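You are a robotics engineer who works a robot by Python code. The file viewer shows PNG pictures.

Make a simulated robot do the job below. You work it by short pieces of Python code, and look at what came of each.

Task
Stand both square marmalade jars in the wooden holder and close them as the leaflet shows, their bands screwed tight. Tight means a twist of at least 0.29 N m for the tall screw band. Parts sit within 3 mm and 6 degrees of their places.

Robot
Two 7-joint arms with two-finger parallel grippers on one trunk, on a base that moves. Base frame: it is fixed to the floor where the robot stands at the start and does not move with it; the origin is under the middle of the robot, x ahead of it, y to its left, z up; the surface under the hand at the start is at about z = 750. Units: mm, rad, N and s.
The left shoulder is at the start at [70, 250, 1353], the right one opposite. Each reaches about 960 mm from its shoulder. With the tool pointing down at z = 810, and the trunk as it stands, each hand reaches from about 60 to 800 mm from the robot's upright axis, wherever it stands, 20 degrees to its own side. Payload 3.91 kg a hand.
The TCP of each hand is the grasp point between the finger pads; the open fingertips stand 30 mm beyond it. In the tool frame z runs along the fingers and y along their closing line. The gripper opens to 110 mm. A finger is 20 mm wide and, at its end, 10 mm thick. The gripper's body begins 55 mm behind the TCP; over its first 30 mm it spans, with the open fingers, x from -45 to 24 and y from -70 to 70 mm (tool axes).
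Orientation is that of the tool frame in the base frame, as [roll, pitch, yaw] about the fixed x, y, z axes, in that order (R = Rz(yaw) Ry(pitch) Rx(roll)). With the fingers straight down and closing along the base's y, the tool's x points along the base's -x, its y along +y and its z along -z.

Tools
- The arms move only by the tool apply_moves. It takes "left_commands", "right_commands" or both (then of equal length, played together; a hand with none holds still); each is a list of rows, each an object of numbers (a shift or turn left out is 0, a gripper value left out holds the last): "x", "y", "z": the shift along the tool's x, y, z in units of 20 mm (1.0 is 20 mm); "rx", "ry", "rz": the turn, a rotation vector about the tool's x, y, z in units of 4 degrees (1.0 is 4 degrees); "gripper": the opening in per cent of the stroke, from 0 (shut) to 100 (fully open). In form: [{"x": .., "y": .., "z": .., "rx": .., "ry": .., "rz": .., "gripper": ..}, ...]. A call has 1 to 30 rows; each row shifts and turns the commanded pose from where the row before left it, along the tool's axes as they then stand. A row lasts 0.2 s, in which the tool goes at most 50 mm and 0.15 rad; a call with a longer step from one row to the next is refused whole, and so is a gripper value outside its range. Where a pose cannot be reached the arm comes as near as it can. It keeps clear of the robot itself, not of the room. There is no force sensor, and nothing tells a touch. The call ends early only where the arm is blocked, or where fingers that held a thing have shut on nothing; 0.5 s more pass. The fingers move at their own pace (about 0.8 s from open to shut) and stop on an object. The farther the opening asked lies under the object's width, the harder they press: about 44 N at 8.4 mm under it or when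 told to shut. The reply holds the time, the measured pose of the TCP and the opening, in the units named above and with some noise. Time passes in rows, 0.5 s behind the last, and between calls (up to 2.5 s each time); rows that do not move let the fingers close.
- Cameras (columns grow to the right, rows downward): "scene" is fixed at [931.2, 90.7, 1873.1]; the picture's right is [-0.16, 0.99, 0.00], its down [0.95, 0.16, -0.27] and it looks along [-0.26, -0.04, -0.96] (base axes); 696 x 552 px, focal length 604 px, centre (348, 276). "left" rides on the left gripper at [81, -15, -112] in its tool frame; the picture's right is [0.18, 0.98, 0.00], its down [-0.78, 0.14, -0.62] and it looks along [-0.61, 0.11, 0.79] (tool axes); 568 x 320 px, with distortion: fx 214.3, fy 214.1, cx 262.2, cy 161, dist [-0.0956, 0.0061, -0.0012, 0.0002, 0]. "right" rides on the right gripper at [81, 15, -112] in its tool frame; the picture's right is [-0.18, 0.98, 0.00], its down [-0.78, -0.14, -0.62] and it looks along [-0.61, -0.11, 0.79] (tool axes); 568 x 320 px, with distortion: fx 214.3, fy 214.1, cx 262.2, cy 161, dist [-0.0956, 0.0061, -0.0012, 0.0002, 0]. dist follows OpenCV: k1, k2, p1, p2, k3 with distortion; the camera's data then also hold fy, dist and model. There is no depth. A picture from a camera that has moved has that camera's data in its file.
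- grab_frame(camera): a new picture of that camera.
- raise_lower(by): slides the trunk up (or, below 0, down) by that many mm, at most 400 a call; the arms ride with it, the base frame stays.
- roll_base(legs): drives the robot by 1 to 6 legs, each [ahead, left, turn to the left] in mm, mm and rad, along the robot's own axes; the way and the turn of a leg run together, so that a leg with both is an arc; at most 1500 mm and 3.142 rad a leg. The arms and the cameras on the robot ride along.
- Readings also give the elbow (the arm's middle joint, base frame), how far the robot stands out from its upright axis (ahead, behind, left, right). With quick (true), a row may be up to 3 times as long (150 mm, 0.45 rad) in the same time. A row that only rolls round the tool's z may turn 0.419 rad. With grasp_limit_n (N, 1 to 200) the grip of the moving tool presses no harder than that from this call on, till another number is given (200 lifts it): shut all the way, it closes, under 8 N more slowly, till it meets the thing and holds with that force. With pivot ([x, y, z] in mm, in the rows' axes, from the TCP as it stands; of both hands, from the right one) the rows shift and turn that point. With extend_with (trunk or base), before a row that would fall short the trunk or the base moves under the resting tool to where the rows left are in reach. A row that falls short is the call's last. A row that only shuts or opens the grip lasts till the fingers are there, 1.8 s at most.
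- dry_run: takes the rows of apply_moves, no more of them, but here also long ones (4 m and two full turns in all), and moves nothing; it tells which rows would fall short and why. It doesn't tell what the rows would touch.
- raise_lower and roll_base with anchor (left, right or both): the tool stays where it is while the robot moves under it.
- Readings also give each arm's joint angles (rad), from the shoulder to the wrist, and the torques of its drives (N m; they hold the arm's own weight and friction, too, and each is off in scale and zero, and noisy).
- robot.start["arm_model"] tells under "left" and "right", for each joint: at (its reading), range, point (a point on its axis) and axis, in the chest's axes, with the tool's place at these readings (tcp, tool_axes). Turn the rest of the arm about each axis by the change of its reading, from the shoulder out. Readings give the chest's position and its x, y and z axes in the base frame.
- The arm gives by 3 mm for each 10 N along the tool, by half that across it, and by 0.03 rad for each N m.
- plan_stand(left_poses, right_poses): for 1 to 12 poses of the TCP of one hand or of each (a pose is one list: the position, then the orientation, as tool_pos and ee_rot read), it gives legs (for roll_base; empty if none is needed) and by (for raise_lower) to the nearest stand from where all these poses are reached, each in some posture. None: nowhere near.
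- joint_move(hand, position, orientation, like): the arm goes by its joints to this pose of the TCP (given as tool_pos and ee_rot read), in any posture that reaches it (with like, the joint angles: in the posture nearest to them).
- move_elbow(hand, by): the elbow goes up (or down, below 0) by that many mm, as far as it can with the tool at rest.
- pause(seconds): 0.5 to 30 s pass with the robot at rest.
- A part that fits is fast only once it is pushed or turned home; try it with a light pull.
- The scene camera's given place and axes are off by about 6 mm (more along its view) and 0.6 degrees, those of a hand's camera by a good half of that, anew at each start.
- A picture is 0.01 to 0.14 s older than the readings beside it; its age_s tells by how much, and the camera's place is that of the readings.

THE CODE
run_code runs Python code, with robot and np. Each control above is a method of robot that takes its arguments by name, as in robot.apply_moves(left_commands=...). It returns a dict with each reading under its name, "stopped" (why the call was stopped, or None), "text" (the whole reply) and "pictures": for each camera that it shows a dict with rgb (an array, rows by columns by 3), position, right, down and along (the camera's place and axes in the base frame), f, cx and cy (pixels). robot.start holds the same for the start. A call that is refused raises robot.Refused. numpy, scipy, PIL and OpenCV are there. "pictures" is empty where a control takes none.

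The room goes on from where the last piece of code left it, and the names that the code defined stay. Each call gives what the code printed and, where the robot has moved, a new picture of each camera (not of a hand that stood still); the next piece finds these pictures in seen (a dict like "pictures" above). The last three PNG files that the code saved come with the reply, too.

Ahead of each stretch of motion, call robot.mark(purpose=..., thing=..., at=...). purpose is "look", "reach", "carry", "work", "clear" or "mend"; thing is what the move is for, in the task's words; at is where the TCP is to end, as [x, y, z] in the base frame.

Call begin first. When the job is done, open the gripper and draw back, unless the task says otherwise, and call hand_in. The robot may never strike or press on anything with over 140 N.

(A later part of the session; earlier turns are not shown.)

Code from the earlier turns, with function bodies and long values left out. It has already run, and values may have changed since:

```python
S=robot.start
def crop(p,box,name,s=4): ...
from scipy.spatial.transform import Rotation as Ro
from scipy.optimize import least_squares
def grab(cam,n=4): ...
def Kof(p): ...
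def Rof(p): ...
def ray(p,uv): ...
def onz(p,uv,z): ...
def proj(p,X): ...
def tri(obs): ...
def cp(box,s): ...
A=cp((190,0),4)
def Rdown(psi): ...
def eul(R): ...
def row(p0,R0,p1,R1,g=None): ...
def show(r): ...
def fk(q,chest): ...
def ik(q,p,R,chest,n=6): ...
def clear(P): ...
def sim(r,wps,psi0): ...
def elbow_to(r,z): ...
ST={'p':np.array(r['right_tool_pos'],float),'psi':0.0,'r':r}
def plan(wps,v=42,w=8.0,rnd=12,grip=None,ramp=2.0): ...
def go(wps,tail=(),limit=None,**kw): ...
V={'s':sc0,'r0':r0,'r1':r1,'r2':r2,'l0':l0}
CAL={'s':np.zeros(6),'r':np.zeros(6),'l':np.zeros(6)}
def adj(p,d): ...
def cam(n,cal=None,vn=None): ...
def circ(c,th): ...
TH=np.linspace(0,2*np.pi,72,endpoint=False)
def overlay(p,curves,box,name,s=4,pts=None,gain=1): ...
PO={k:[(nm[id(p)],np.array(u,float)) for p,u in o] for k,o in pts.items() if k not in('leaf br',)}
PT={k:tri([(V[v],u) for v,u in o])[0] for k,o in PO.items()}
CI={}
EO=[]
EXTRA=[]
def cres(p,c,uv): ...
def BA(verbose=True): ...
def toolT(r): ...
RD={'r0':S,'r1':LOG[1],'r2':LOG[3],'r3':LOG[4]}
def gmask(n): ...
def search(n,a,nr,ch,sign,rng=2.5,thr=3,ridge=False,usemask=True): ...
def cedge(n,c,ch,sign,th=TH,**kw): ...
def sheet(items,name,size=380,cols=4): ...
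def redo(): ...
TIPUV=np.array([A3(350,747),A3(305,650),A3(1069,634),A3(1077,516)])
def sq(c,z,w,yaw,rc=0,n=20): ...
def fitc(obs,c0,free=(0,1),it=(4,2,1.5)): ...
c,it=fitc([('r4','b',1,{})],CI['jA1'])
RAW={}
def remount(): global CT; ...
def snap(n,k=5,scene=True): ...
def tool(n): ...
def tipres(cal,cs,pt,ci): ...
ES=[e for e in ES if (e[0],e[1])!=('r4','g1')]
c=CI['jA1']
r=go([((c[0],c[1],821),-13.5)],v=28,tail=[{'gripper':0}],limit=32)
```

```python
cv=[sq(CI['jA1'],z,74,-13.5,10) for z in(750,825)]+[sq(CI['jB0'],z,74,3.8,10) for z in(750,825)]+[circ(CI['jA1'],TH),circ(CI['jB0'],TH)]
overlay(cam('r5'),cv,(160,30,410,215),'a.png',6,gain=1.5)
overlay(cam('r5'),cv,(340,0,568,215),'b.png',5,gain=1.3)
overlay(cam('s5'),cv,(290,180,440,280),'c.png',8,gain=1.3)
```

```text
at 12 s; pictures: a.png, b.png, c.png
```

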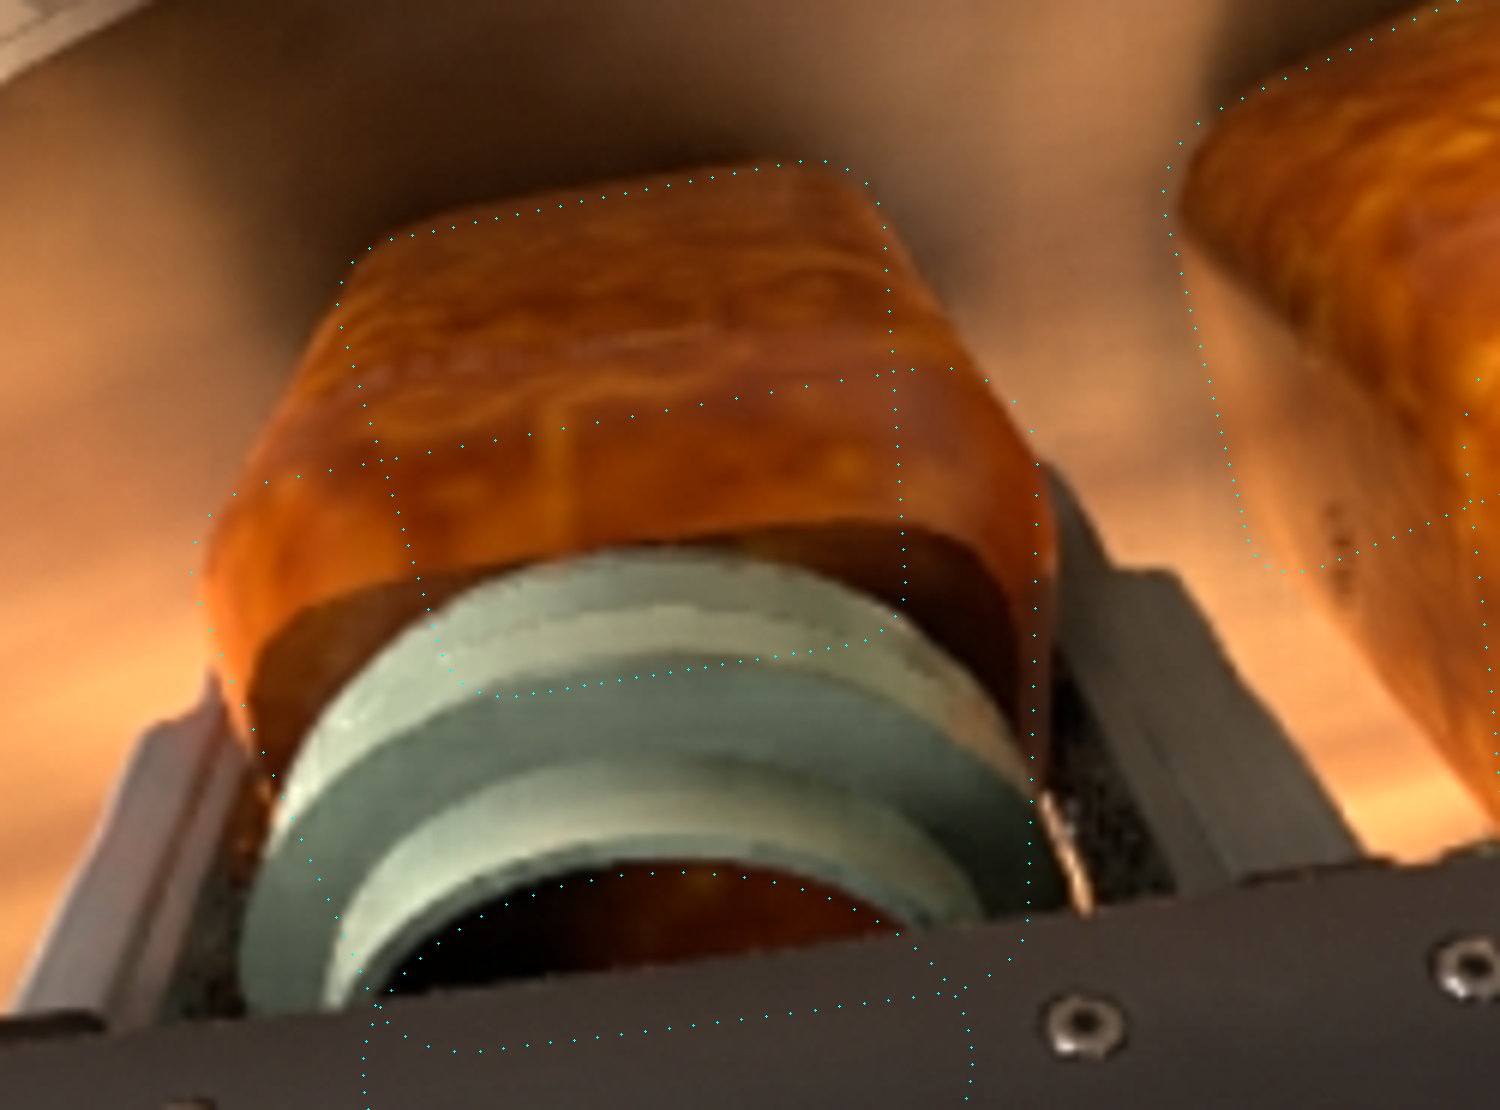

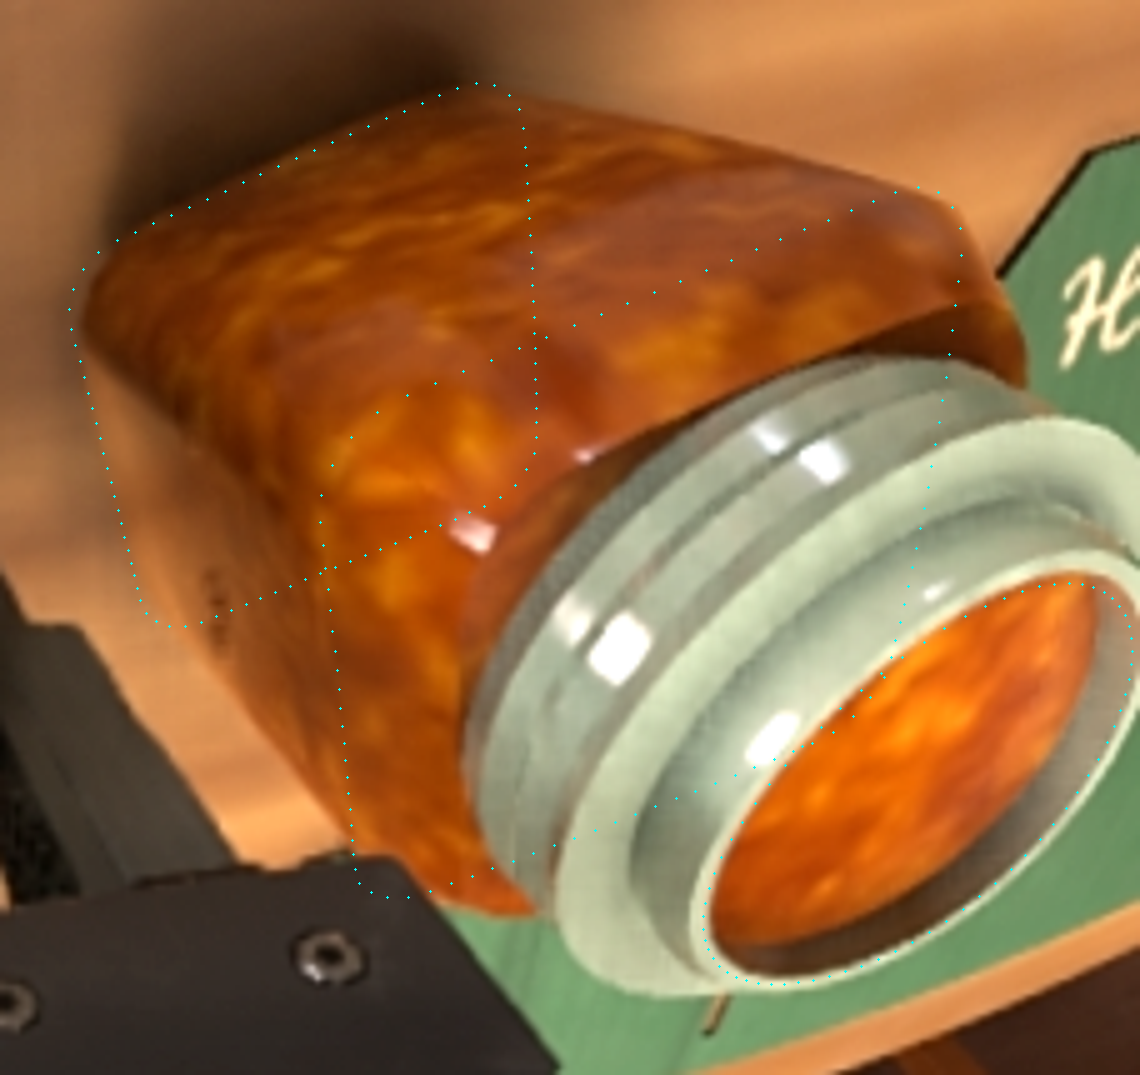

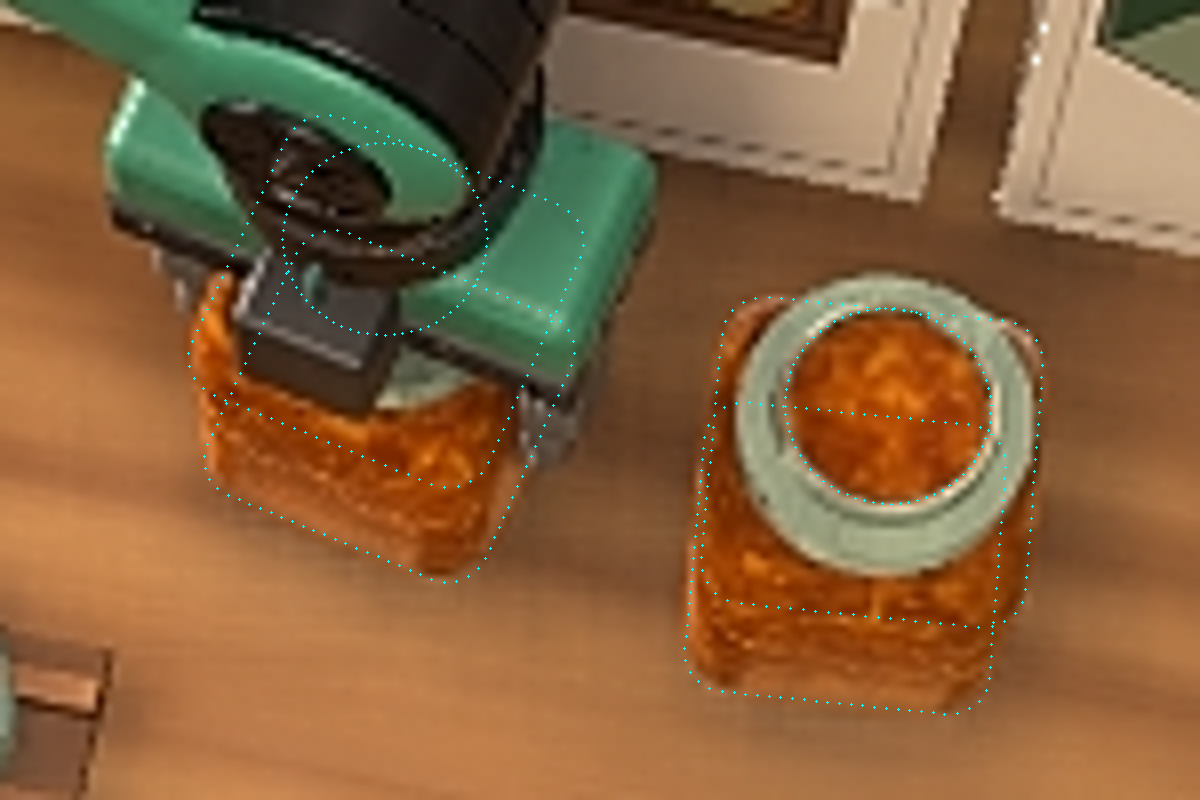

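```python
robot.mark(purpose='carry',thing='first marmalade jar',at=[780,-305,826])
r=go([((556.3,14.3,868),-13.5),((680,-185,880),-72)],v=36,w=7.5,rnd=10)
snap('6')
crop(V['r6'],(300,0,568,230),'a.png',5);crop(V['r6'],(0,0,300,230),'b.png',4)
```

```text
11 rows; cmd [ 680. -185.  880.] -72.0
t 15.0 stop None pos [680.5, -185.4, 878.6] rot [3.141, -0.001, 1.883] w 76.1
 q [1.436, 0.525, -1.785, 1.337, -1.627, 1.267, -1.051] tau [32.86, -0.98, 13.04, -0.64, 0.1, 0.02, -0.02] elbow [423.8, -433.6, 1184.5] chest [4.5, 0.5, 1233.4]
at 15 s; pictures: scene, right, a.png, b.png
```

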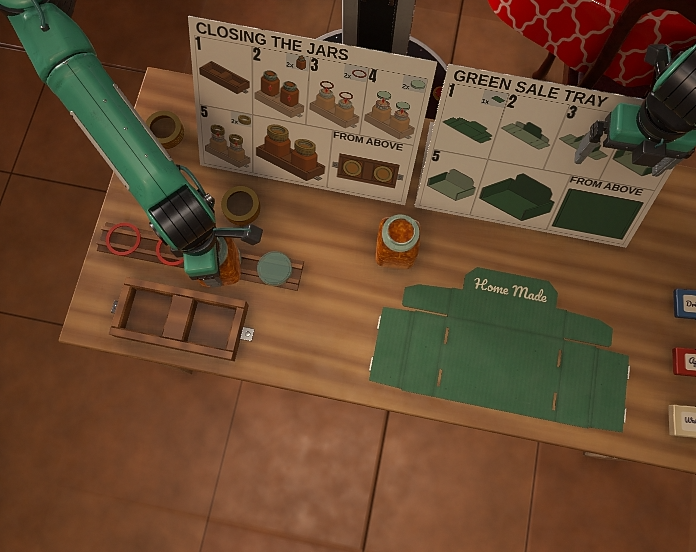

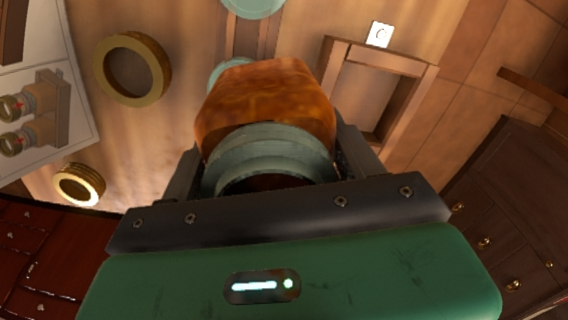

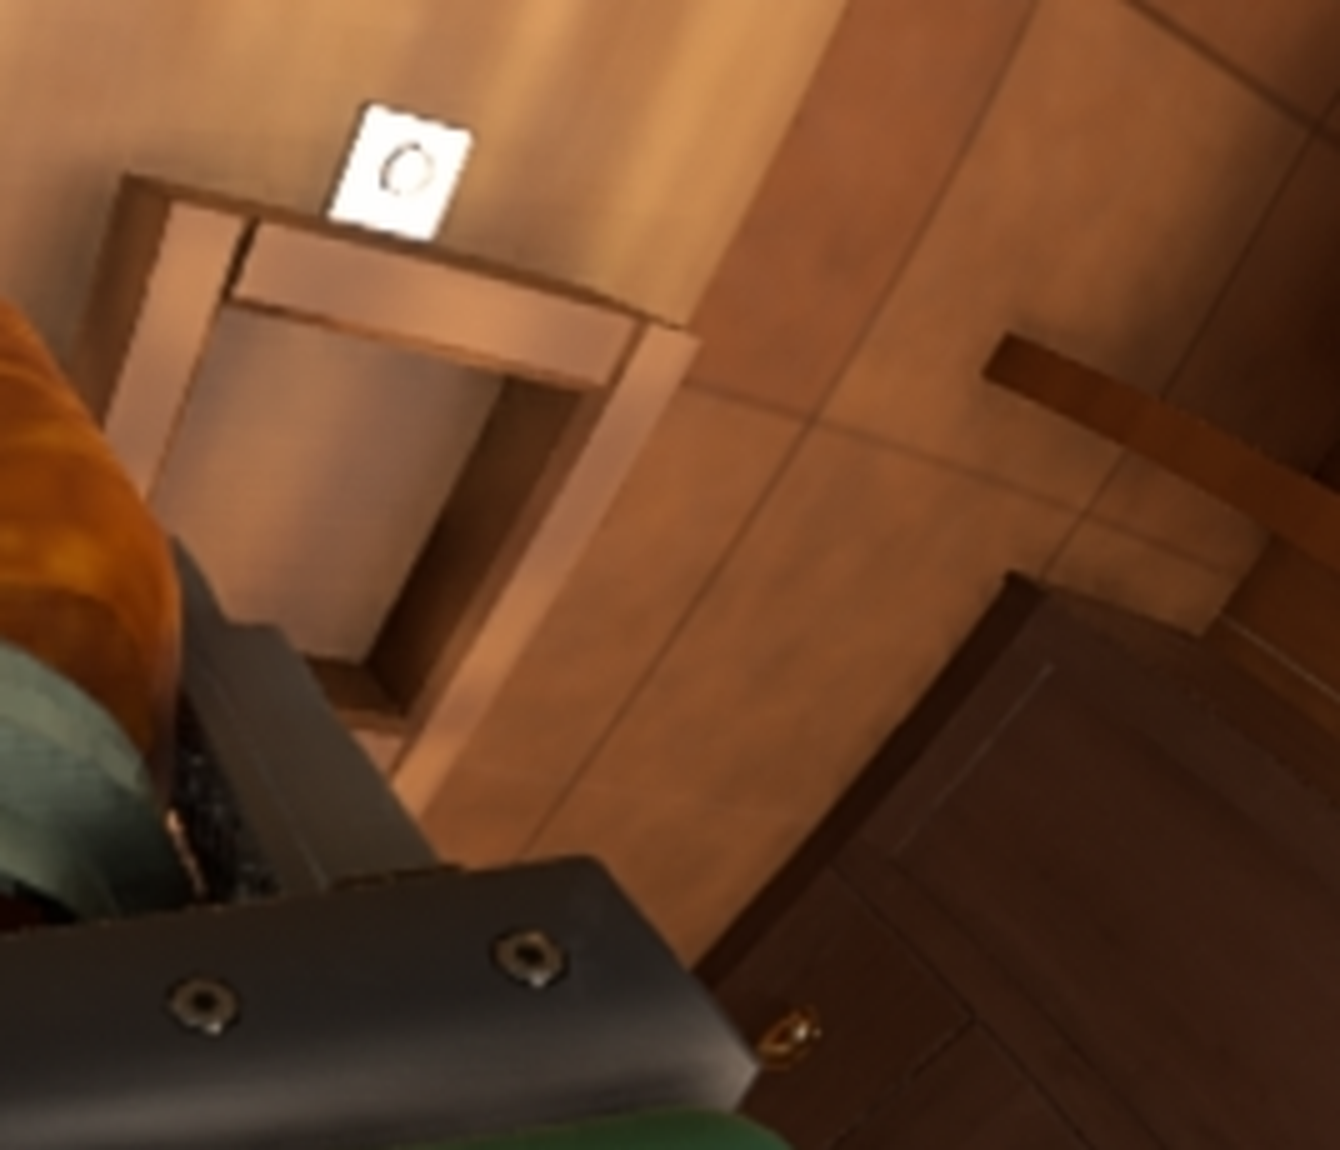

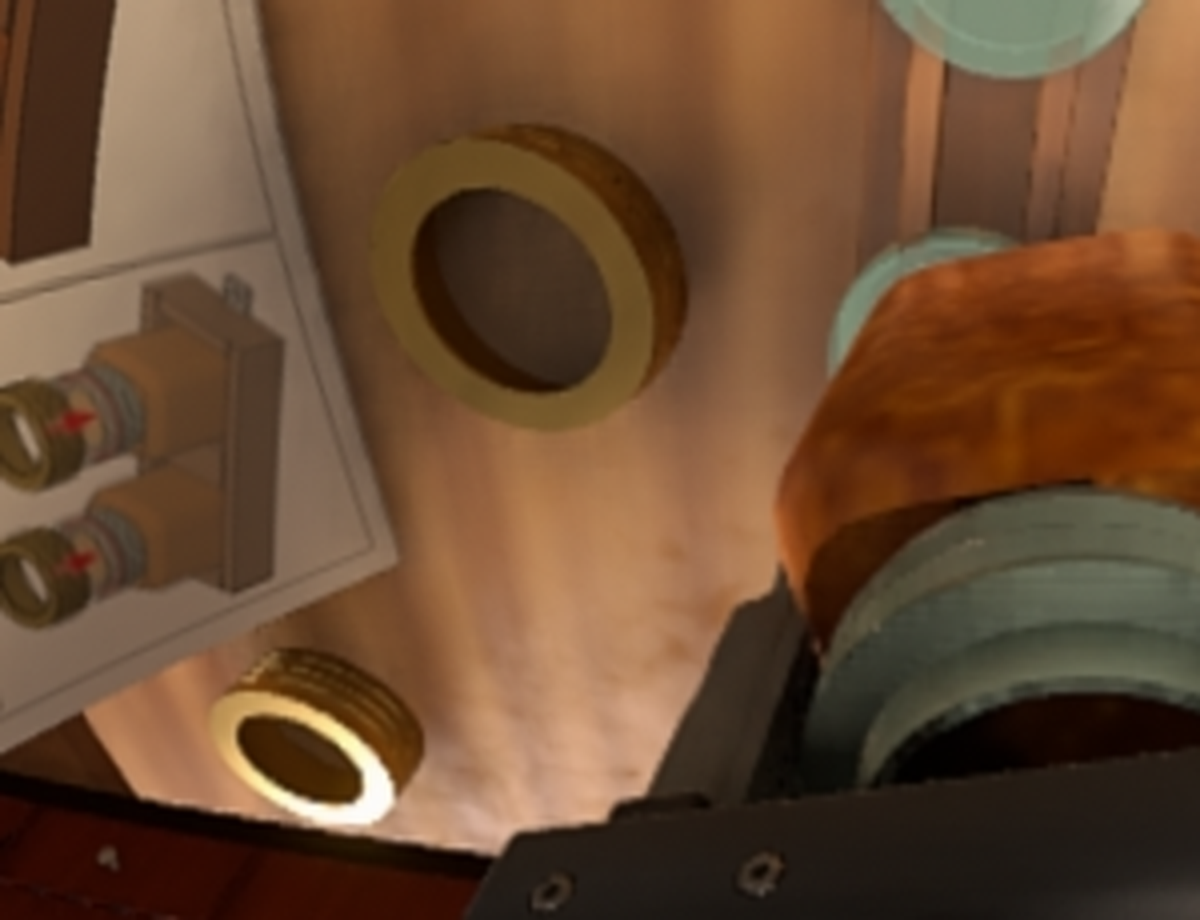

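```python
A6=cp((300,0),5);B6=cp((0,0),4);Cs=cp((100,270),10)
for k,u in [('arrow1',B6(77,563)),('arrow2',B6(74,419)),('leaf bl',B6(400,565)),('screwL',A6(408,170))]:PO[k].append(('r6',u))
ES+=[('r5','b1','g',1,{}),('r5','jB0','b',1,{}),('r6','b1','g',1,{}),('r6','b2','g',1,{})]
for k in('holder c','holder cfl','holder cnl'):PO.pop(k);PT.pop(k)
# cx,cy,yaw,ztop,z0,zfloor,W,L,a,pitch
PT['H']=np.array([781.6,-245.5,-2,783,749,753,53,113,38,60.])
def hw(H,X):
    X=np.array(X,float).reshape(-1,3);a=np.radians(H[2]);c,s=np.cos(a),np.sin(a)
    return np.c_[H[0]+c*X[:,0]-s*X[:,1],H[1]+s*X[:,0]+c*X[:,1],X[:,2]]
top=lambda i,j:(lambda H:(i*H[6],j*H[7],H[3]));bot=lambda i,j:(lambda H:(i*H[6],j*H[7],H[4]));flo=lambda k,i,j:(lambda H:(i*H[8],k*H[9]+j*H[8],H[5]))
HO=[('s',top(1,1),Cs(1314,892)),('s',bot(1,1),Cs(1345,912)),('s',top(-1,1),Cs(1462,311)),('s',bot(-1,1),Cs(1490,350)),('s',top(1,-1),Cs(88,642)),('s',top(-1,-1),Cs(266,70)),('s',flo(-1,-1,-1),Cs(362,203)),('s',flo(1,-1,-1),Cs(978,328)),
('r6',bot(-1,1),A6(124,174)),('r6',top(-1,1),A6(170,198)),('r6',top(1,1),A6(702,336)),('r6',flo(1,1,-1),A6(364,664)),('r0',top(-1,-1),A(322,687)),('r0',bot(-1,-1),A(321,651))]
def holres(cal,cs,pt,ci): return np.concatenate([(proj(cs[n],hw(pt['H'],f(pt['H'])))[0]-u)/.5 for n,f,u in HO])
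EXTRA[:]=[tipres,holres]
BA(False);redo();BA(False);redo();BA()
def hcurves():
    H=PT['H'];o=[sq(H,z,(2*H[6],2*H[7]),H[2],0,50) for z in(H[3],H[4])]
    for k in(-1,1):
        c=hw(H,(0,k*H[9],0))[0];o+=[sq(c,H[5],2*H[8],H[2]),sq(c,H[3],2*H[8]+5,H[2])]
    return o
overlay(cam('r6'),hcurves(),(300,0,470,180),'a.png',6);overlay(cam('s'),hcurves(),(100,270,265,370),'b.png',8)
print(hw(PT['H'],[(0,-PT['H'][9],0),(0,PT['H'][9],0)]),adj(CT,CAL['r'])['position'])
```

```text
rms 0.2333007929683239
rms 0.23497040287208434
s [ 0.86  0.92 -3.66 16.44 -3.92  8.19] +- [3.3 2.9 2.9 2.4 3.  1.9]
r [-3.39  1.03  7.54  8.25  0.1  -4.01] +- [0.5 0.8 1.4 1.9 1.6 1.6]
l [ 0.87  2.91  0.89  4.02 -1.47  6.45] +- [2.5 2.6 3.4 4.8 3.7 4.5]
r1 [ 0.08  0.03  0.44  0.37  0.07 -0.8 ] +- [0.4 0.4 0.4 1.  0.9 0.9]
r0 [ 0.04  0.29 -0.25  0.77 -0.04 -0.19] +- [0.4 0.5 0.4 1.  0.9 0.9]
r2 [ 0.34 -0.52 -0.61 -1.01 -0.87 -0.07] +- [0.4 0.4 0.4 1.1 0.9 0.9]
s [-0.  0. -0.  0.  0.  0.] +- [0. 0. 0. 0. 0. 0.]
l0 [ 0.03  0.09  0.02  0.22 -0.08  0.31] +- [0.5 0.5 0.5 1.2 1.2 1.2]
r3 [-0.4  -0.4  -0.64 -0.49  0.67  0.14] +- [0.4 0.3 0.3 1.1 1.  0.8]
s3 [ 0.  0.  0.  0. -0. -0.] +- [0. 0. 0. 0. 0. 0.]
r4 [-0.25  0.02  0.52 -0.03  0.32 -0.28] +- [0.4 0.4 0.4 1.1 1.  0.9]
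r6 [ 0.17 -0.05  0.17  0.1  -0.54  0.81] +- [0.5 0.4 0.4 1.1 1.1 1. ]
r5 [-0.03  0.52  0.29  0.51  0.29  0.25] +- [0.4 0.4 0.4 1.1 1.  0.9]
lid1 [ 653.41 -191.81  767.83] +- [1.7 1.3 2.8]
lid2 [656.33 -91.21 768.64] +- [1.7 1.7 3. ]
leaf bl [ 467.46 -284.06  752.79] +- [0.7 0.7 1.7]
card c [832.76 121.38 749.76] +- [1.3 1.2 2. ]
card c2 [692.13 124.79 748.6 ] +- [1.  0.9 1.8]
screwR [ 775.89 -375.5   751.44] +- [1.2 1.4 2.7]
screwL [ 786.51 -117.94  751.35] +- [1.  0.8 2.2]
arrow1 [ 428.34 -242.08  822.71] +- [0.7 0.6 1.5]
arrow2 [ 436.17 -206.96  811.  ] +- [0.7 0.6 1.5]
rack c [629.   -40.88 749.42] +- [0.9 0.7 1.8]
pic c [ 445.95 -166.54  798.2 ] +- [0.7 0.6 1.6]
tip [ 9.21 55.14 29.96] +- [0.5 0.4 1. ]
H [ 782.36 -244.98   -1.67  783.36  749.87  757.83   55.08  114.88   38.43   60.18] +- [0.8 0.7 0.2 1.8 2.2 2.8 0.3 0.4 1.  0.6]
b1 [ 541.17 -183.09  773.18   25.52] +- [0.6 0.5 1.5 0.1]
b2 [ 406.86 -370.76  773.4    25.52] +- [0.7 0.6 1.6 0.1]
jA0 [543.16 -51.01 864.72  22.42] +- [0.7 0.6 1.5 0.1]
jB0 [575.19 130.87 864.56  22.74] +- [0.9 0.8 1.5 0.1]
jA1 [555.67  14.65 864.7   22.74] +- [0.7 0.6 1.5 0.1]
g1 [ 647.93 -391.24  764.21   29.48] +- [0.7 0.6 1.6 0.2]
g2 [ 651.13 -291.23  764.41   29.51] +- [0.7 0.5 1.6 0.1]
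rms 0.23588831225009121
[[ 780.6  -305.14    0.  ]
 [ 784.12 -184.83    0.  ]] [  76.59   10.43 -106.34]
at 15 s; pictures: a.png, b.png
```

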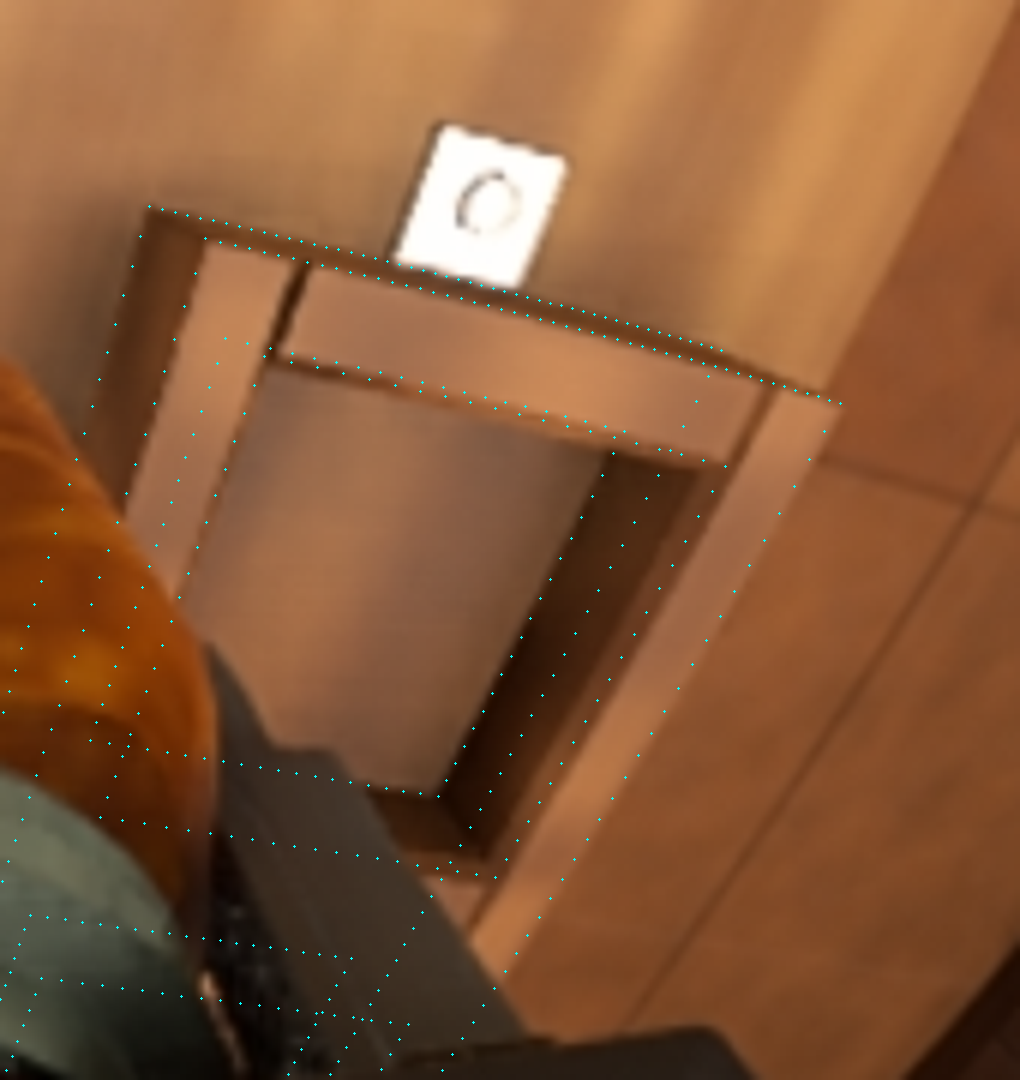

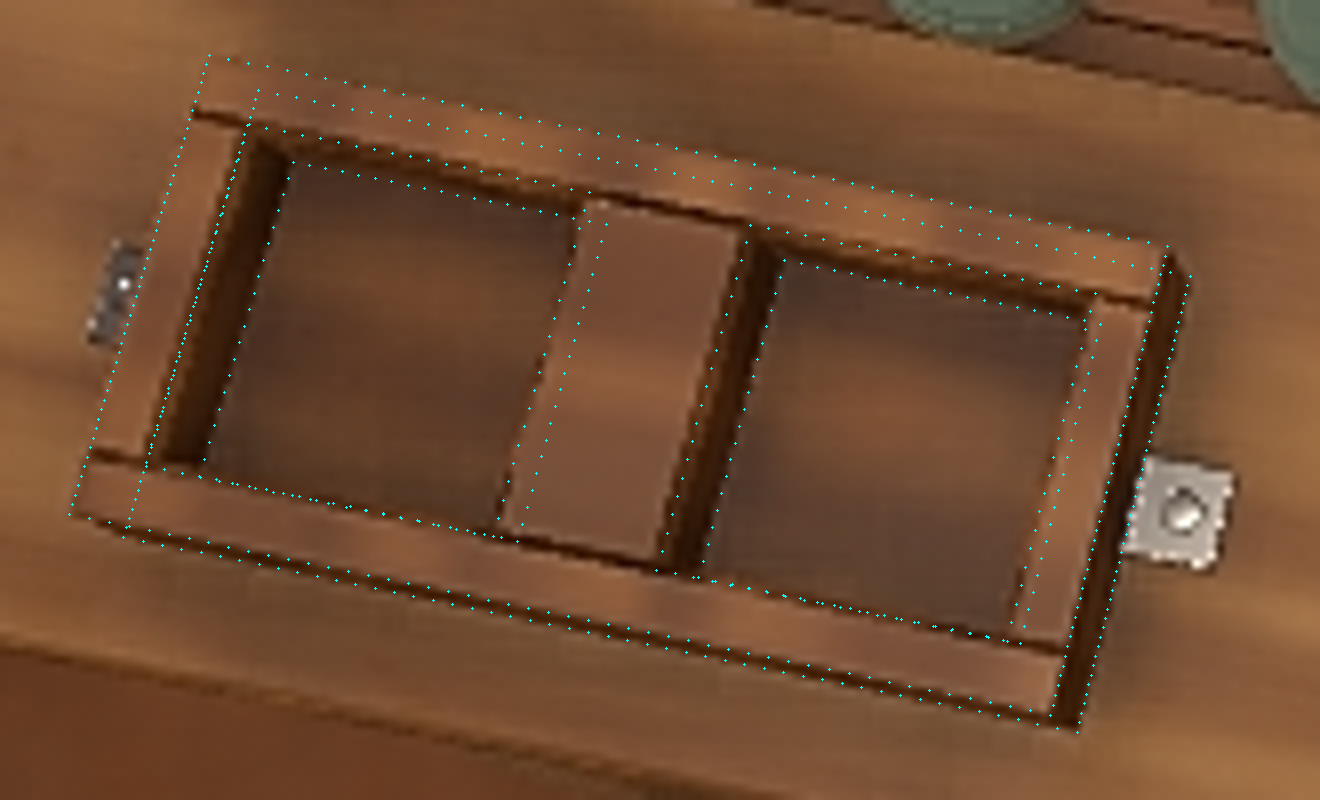

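```python
def inhand(n,X):
    p,R=tool(n);return R.T@(np.array(X[:3])-p)
def toworld(n,x):
    p,R=tool(n);return p+R@np.array(x[:3],float)
print(tool('r5')[0],tool('r6')[0])
c,it=fitc([('r5','b',1,{})],CI['jA1']);h5=inhand('r5',c);print(h5)
c,it2=fitc([('r6','b',1,{})],np.r_[toworld('r6',h5),22.74]);hA=inhand('r6',c);print(hA)
PK=hw(PT['H'],[(0,-60,0),(0,60,0)]);PSI=-91.8
t=PK[0]-Rdown(PSI)@hA;t[2]=864;print(t)
rows,Q=plan([((t[0]-6,t[1]+7,876),PSI),(t,PSI)],v=32,w=6,rnd=6)
print(robot.dry_run(right_commands=rows+[{'z':2.0}])['text'])
```

```text
[555.79  14.21 819.21] [ 679.96 -185.32  878.2 ]
fit [555.53  14.68 864.7   22.74] n [15] med res 0.1
[  0.43   0.39 -45.49]
fit [ 680.03 -184.84  923.68   22.74] n [14] med res 0.2
[  0.46   0.24 -45.49]
[ 780.35 -305.41  864.  ]
every row is in reach
at 15 s; pictures: scene
```

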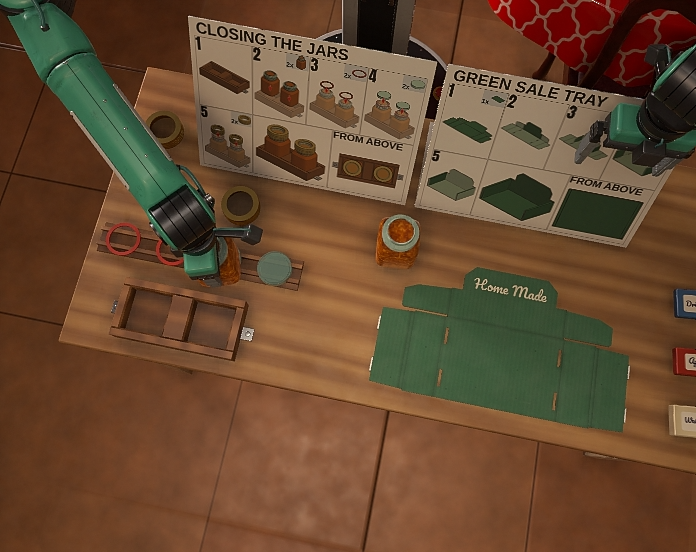

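```python
robot.mark(purpose='carry',thing='first marmalade jar',at=[780.4,-305.4,828])
r=go([((t[0]-6,t[1]+7,876),PSI),(t,PSI)],v=32,w=6,rnd=6)
snap('7');p,R=tool('r7');print(p,np.degrees(eul(R)))
def jarcv(n,h):
    p,R=tool(n);return [sq(h,z,76,0,13)@R.T+p for z in(h[2]+115,)]
overlay(cam('r7'),hcurves()+jarcv('r7',hA),(140,0,400,180),'a.png',6,gain=1.4)
overlay(cam('s7'),hcurves()[:1]+jarcv('r7',hA),(80,250,265,370),'b.png',7,gain=1.3)
```

```text
7 rows; cmd [ 780.35 -305.41  864.  ] -91.8
t 16.9 stop None pos [779.3, -306.4, 862.3] rot [-3.136, 0.005, 1.536] w 76.1
 q [1.377, 0.442, -1.721, 0.764, -1.527, 1.283, -1.204] tau [36.48, 0.82, 8.8, -0.89, -0.06, 0.0, 0.02] elbow [432.0, -403.6, 1162.0] chest [4.8, 0.2, 1233.4]
[ 779.52 -306.38  862.23] [-179.75    0.24   88.03]
at 17 s; pictures: scene, right, a.png, b.png
```

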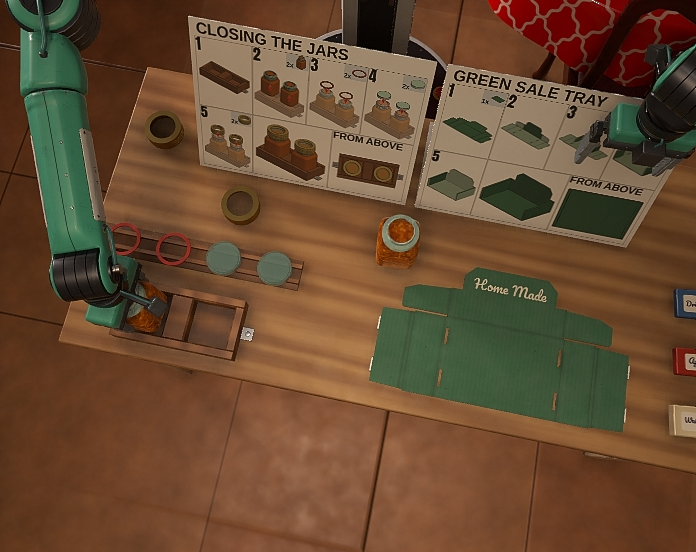

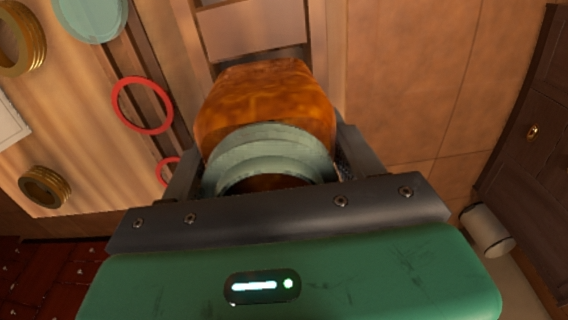

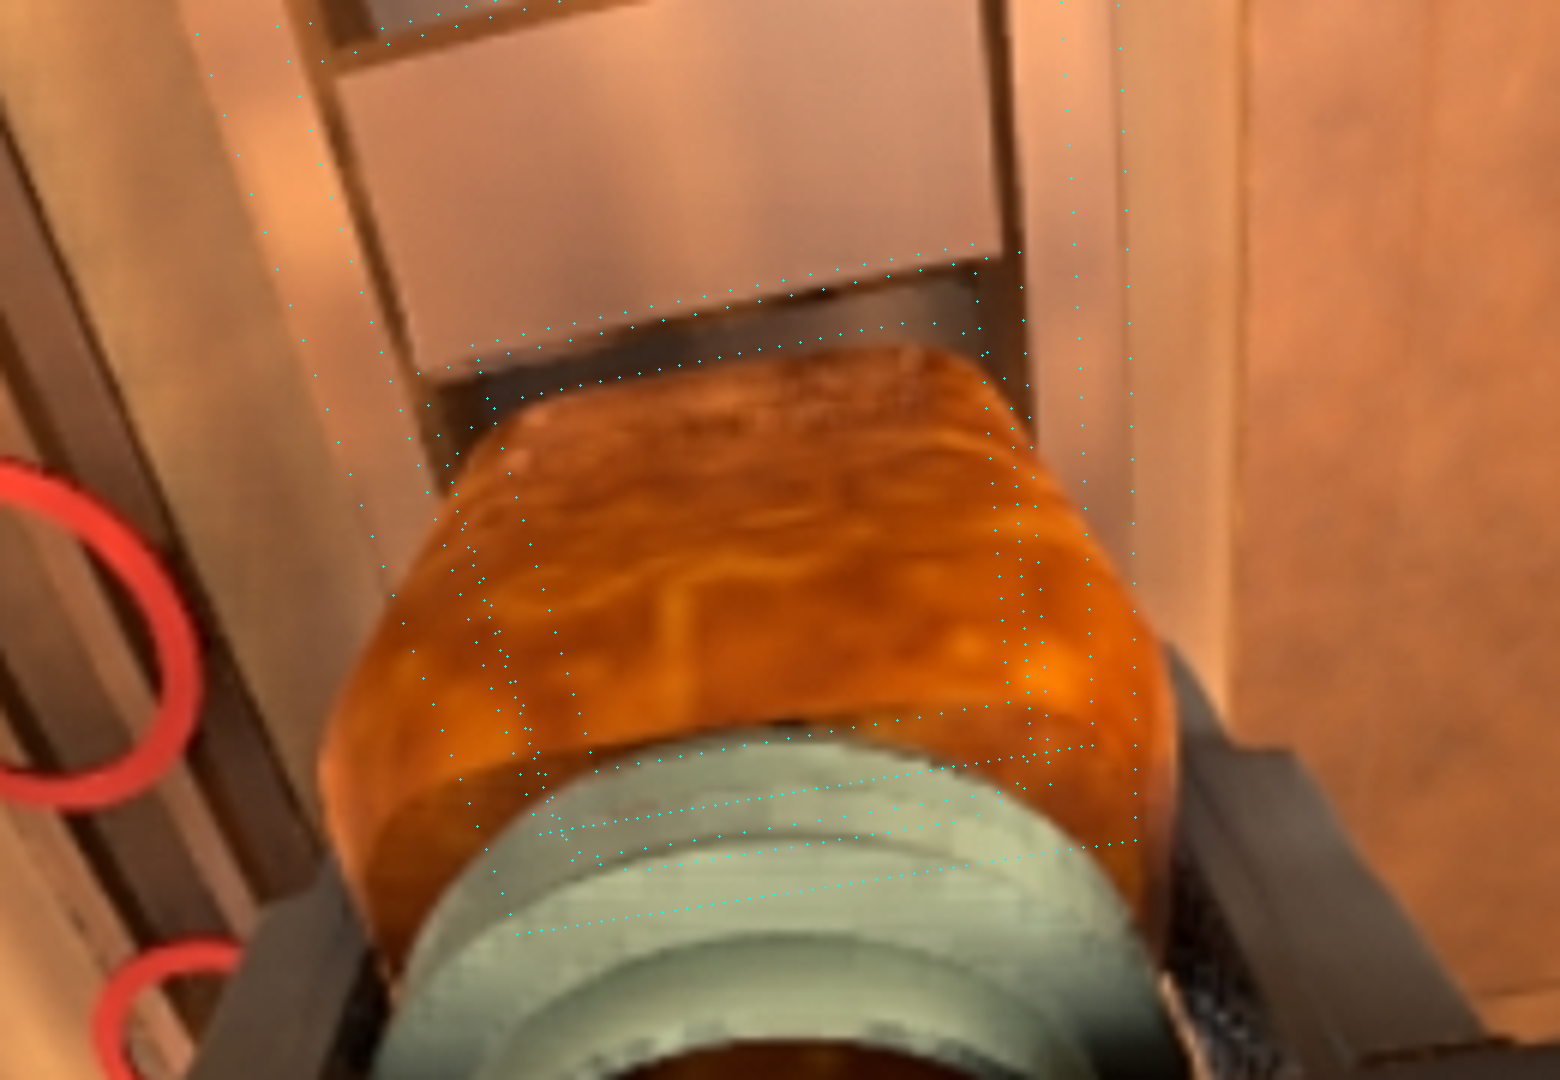

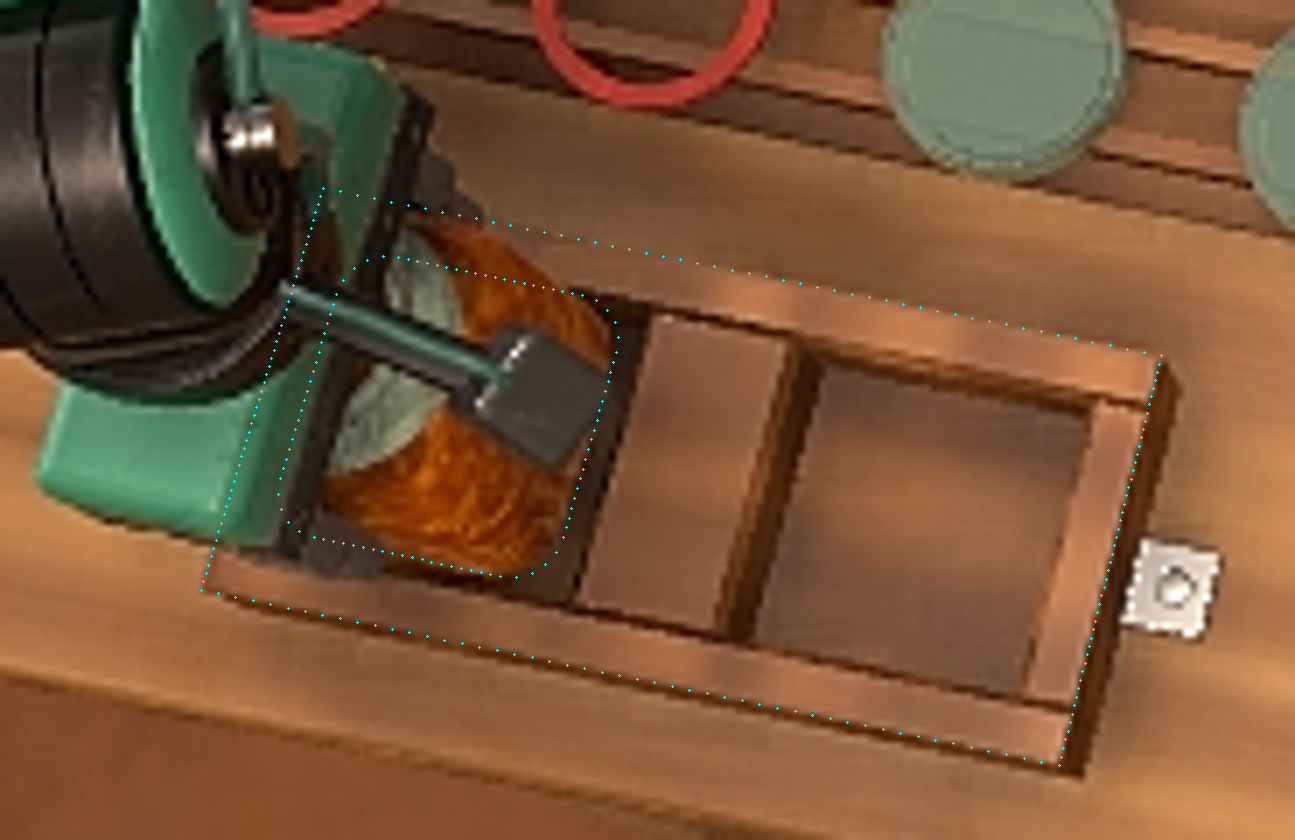

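```python
A7=cp((140,0),6)
PT['dv']=np.array([39.,18.5])
def divres(cal,cs,pt,ci):
    H=pt['H'];a,b=pt['dv'];return np.concatenate([(proj(cs[n],hw(H,(i*a,j*b,H[3])))[0]-u)/.6 for n,i,j,u in DO])
DO=[('r7',-1,1,A7(337,75)),('r7',-1,-1,A7(425,372)),('r7',1,-1,A7(1003,252)),('s',-1,-1,Cs(730,248)),('s',-1,1,Cs(928,290)),('s',1,-1,Cs(626,660)),('s',1,1,Cs(815,700))]
ES+=[('r7','b2','g',1,{})];EXTRA[:]=[tipres,holres,divres];redo();BA(False)
PK=hw(PT['H'],[(0,-60,0),(0,60,0)]);foot=toworld('r7',hA+[0,0,115]);print(PT['H'],PT['dv'],PK,foot)
d=np.clip(PK[0]-foot,-1.5,1.5);d[2]=0;t2=ST['p']+d
r=go([((t2[0],t2[1],857),PSI+.1),((t2[0],t2[1],827.5),PSI+.1)],v=9,rnd=2)
snap('8');print(tool('r8')[0])
```

```text
rms 0.24490621747587887
[ 782.05 -245.21   -1.68  783.94  750.2   758.37   55.03  114.97   38.3    60.23] [39.15 18.2 ] [[ 780.29 -305.18    0.  ]
 [ 783.81 -185.23    0.  ]] [ 779.65 -305.96  792.48]
6 rows; cmd [ 780.99 -304.63  827.5 ] -91.7
t 18.4 stop None pos [780.4, -305.3, 826.5] rot [-3.14, 0.002, 1.54] w 76.1
 q [1.323, 0.391, -1.717, 0.667, -1.525, 1.243, -1.255] tau [35.25, 0.21, 7.55, -1.0, 0.0, -0.9, 0.09] elbow [434.6, -386.9, 1138.1] chest [4.0, 0.3, 1233.4]
[ 779.95 -304.9   826.76]
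at 18 s; pictures: scene, right
```

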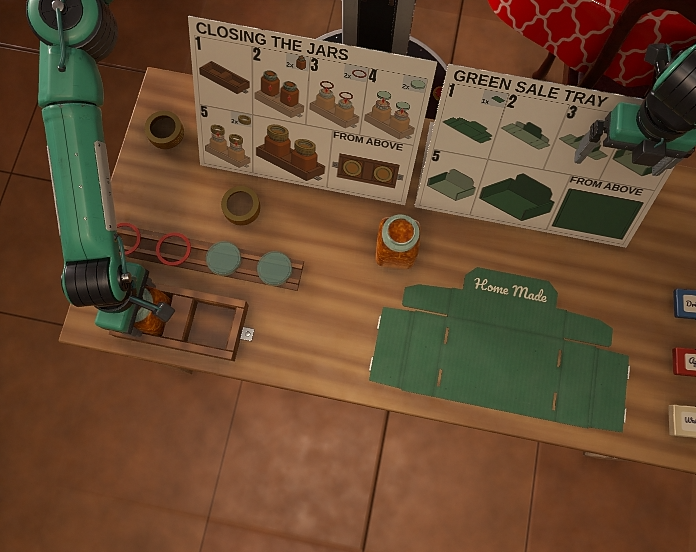

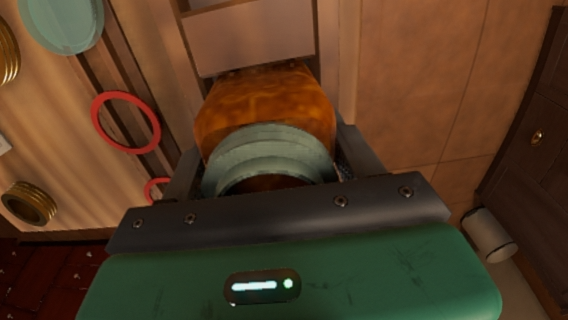

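```python
robot.mark(purpose='work',thing='first marmalade jar',at=[780.4,-305,826])
r=go([(ST['p']+[0,0,-2.5],ST['psi'])],v=6)
snap('9',scene=False);print(tool('r9')[0])
for n in('r8','r9'):
    c,it=fitc([(n,'b',1,{})],np.r_[toworld(n,hA),22.74]);print(inhand(n,c))
    c,it=fitc([(n,'g',1,{})],CI['b2']);print(inhand(n,c))
```

```text
2 rows; cmd [ 780.99 -304.63  825.  ] -91.7
t 18.9 stop None pos [780.3, -305.3, 826.4] rot [3.141, 0.002, 1.54] w 76.1
 q [1.323, 0.389, -1.716, 0.663, -1.525, 1.241, -1.257] tau [31.82, -0.42, 7.08, -1.18, 0.01, -1.03, 0.03] elbow [434.6, -386.9, 1138.1] chest [3.8, 0.4, 1233.7]
[ 779.88 -304.92  826.66]
fit [ 780.18 -304.65  872.25   22.74] n [14] med res 0.11
[  0.21   0.13 -45.48]
fit [ 408.42 -369.68  773.88   25.49] n [56] med res 0.11
[ -76.13 -369.27   53.65]
fit [ 780.01 -304.63  872.14   22.74] n [14] med res 0.14
[  0.23   0.12 -45.48]
fit [ 409.31 -369.48  773.88   25.49] n [54] med res 0.15
[ -75.9  -368.4    52.89]
at 19 s; pictures: scene
```

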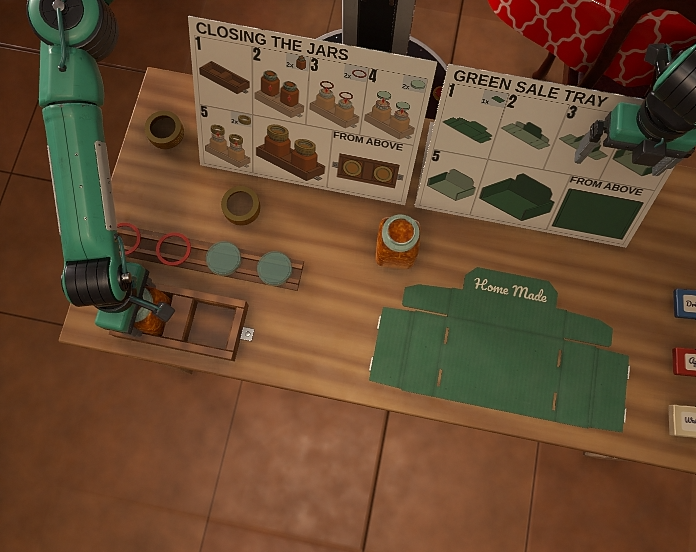

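```python
c=CI['jB0'];print(fitc([('s8','b',1,{})],c)[0])
sim(r,[((780,-305,920),-91),((c[0],c[1],915),-86),((c[0],c[1],821),-86)],-91.7)
robot.mark(purpose='clear',thing='first marmalade jar',at=[781,-304.6,826])
r=robot.apply_moves(right_commands=[{'gripper':96/1.1}]);show(r);ST['r']=r
robot.mark(purpose='reach',thing='second marmalade jar',at=[c[0],c[1],821])
r=go([((781,-304.6,922),-91.7),((c[0]+4,c[1]-8,922),-86.2),((c[0],c[1],904),-86.2)],v=44,rnd=8)
snap('10');c,it=fitc([('r10','b',1,{})],CI['jB0'])
cv=[sq(c,z,75,3.8,13) for z in(751,825)]+[circ(c,TH)]
overlay(cam('r10'),cv,(170,10,390,190),'a.png',6,gain=1.3);print(tool('r10')[0])
```

```text
fit [575.05 130.85 864.86  22.74] n [72] med res 0.1
[575.05 130.85 864.86  22.74]
(780, -305, 920) -91 [ 1.45  0.46 -1.71  0.82 -1.52  1.36 -1.2 ] [ 434. -412. 1188.] [155. 204.]
(np.float64(575.0793117419856), np.float64(130.878703835974), 915) -86 [ 1.45 -0.04 -1.76  1.26 -1.63  1.36 -0.32] [ 466. -215. 1182.] [178. 230.]
(np.float64(575.0793117419856), np.float64(130.878703835974), 821) -86 [ 1.31 -0.08 -1.83  1.14 -1.71  1.25 -0.37] [ 453. -198. 1130.] [142. 188.]
t 20.4 stop None pos [780.4, -304.4, 824.0] rot [-3.14, 0.004, 1.54] w 96.2
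 q [1.319, 0.387, -1.717, 0.658, -1.527, 1.239, -1.258] tau [30.95, 1.57, 5.58, -1.17, -0.03, -0.14, -0.01] elbow [432.8, -383.8, 1134.8] chest [4.5, 0.5, 1235.2]
15 rows; cmd [575.08 130.88 904.  ] -86.2
t 23.9 stop None pos [573.4, 130.0, 902.4] rot [3.141, 0.004, 1.634] w 96.2
 q [1.452, -0.035, -1.782, 1.279, -1.63, 1.34, -0.298] tau [27.13, -1.93, 10.09, -0.05, -0.01, -0.17, 0.01] elbow [464.9, -217.0, 1181.4] chest [3.8, 2.4, 1232.9]
fit [573.18 129.32 864.86  22.74] n [72] med res 0.1
[573.48 129.18 903.12]
at 24 s; pictures: scene, right, a.png
```

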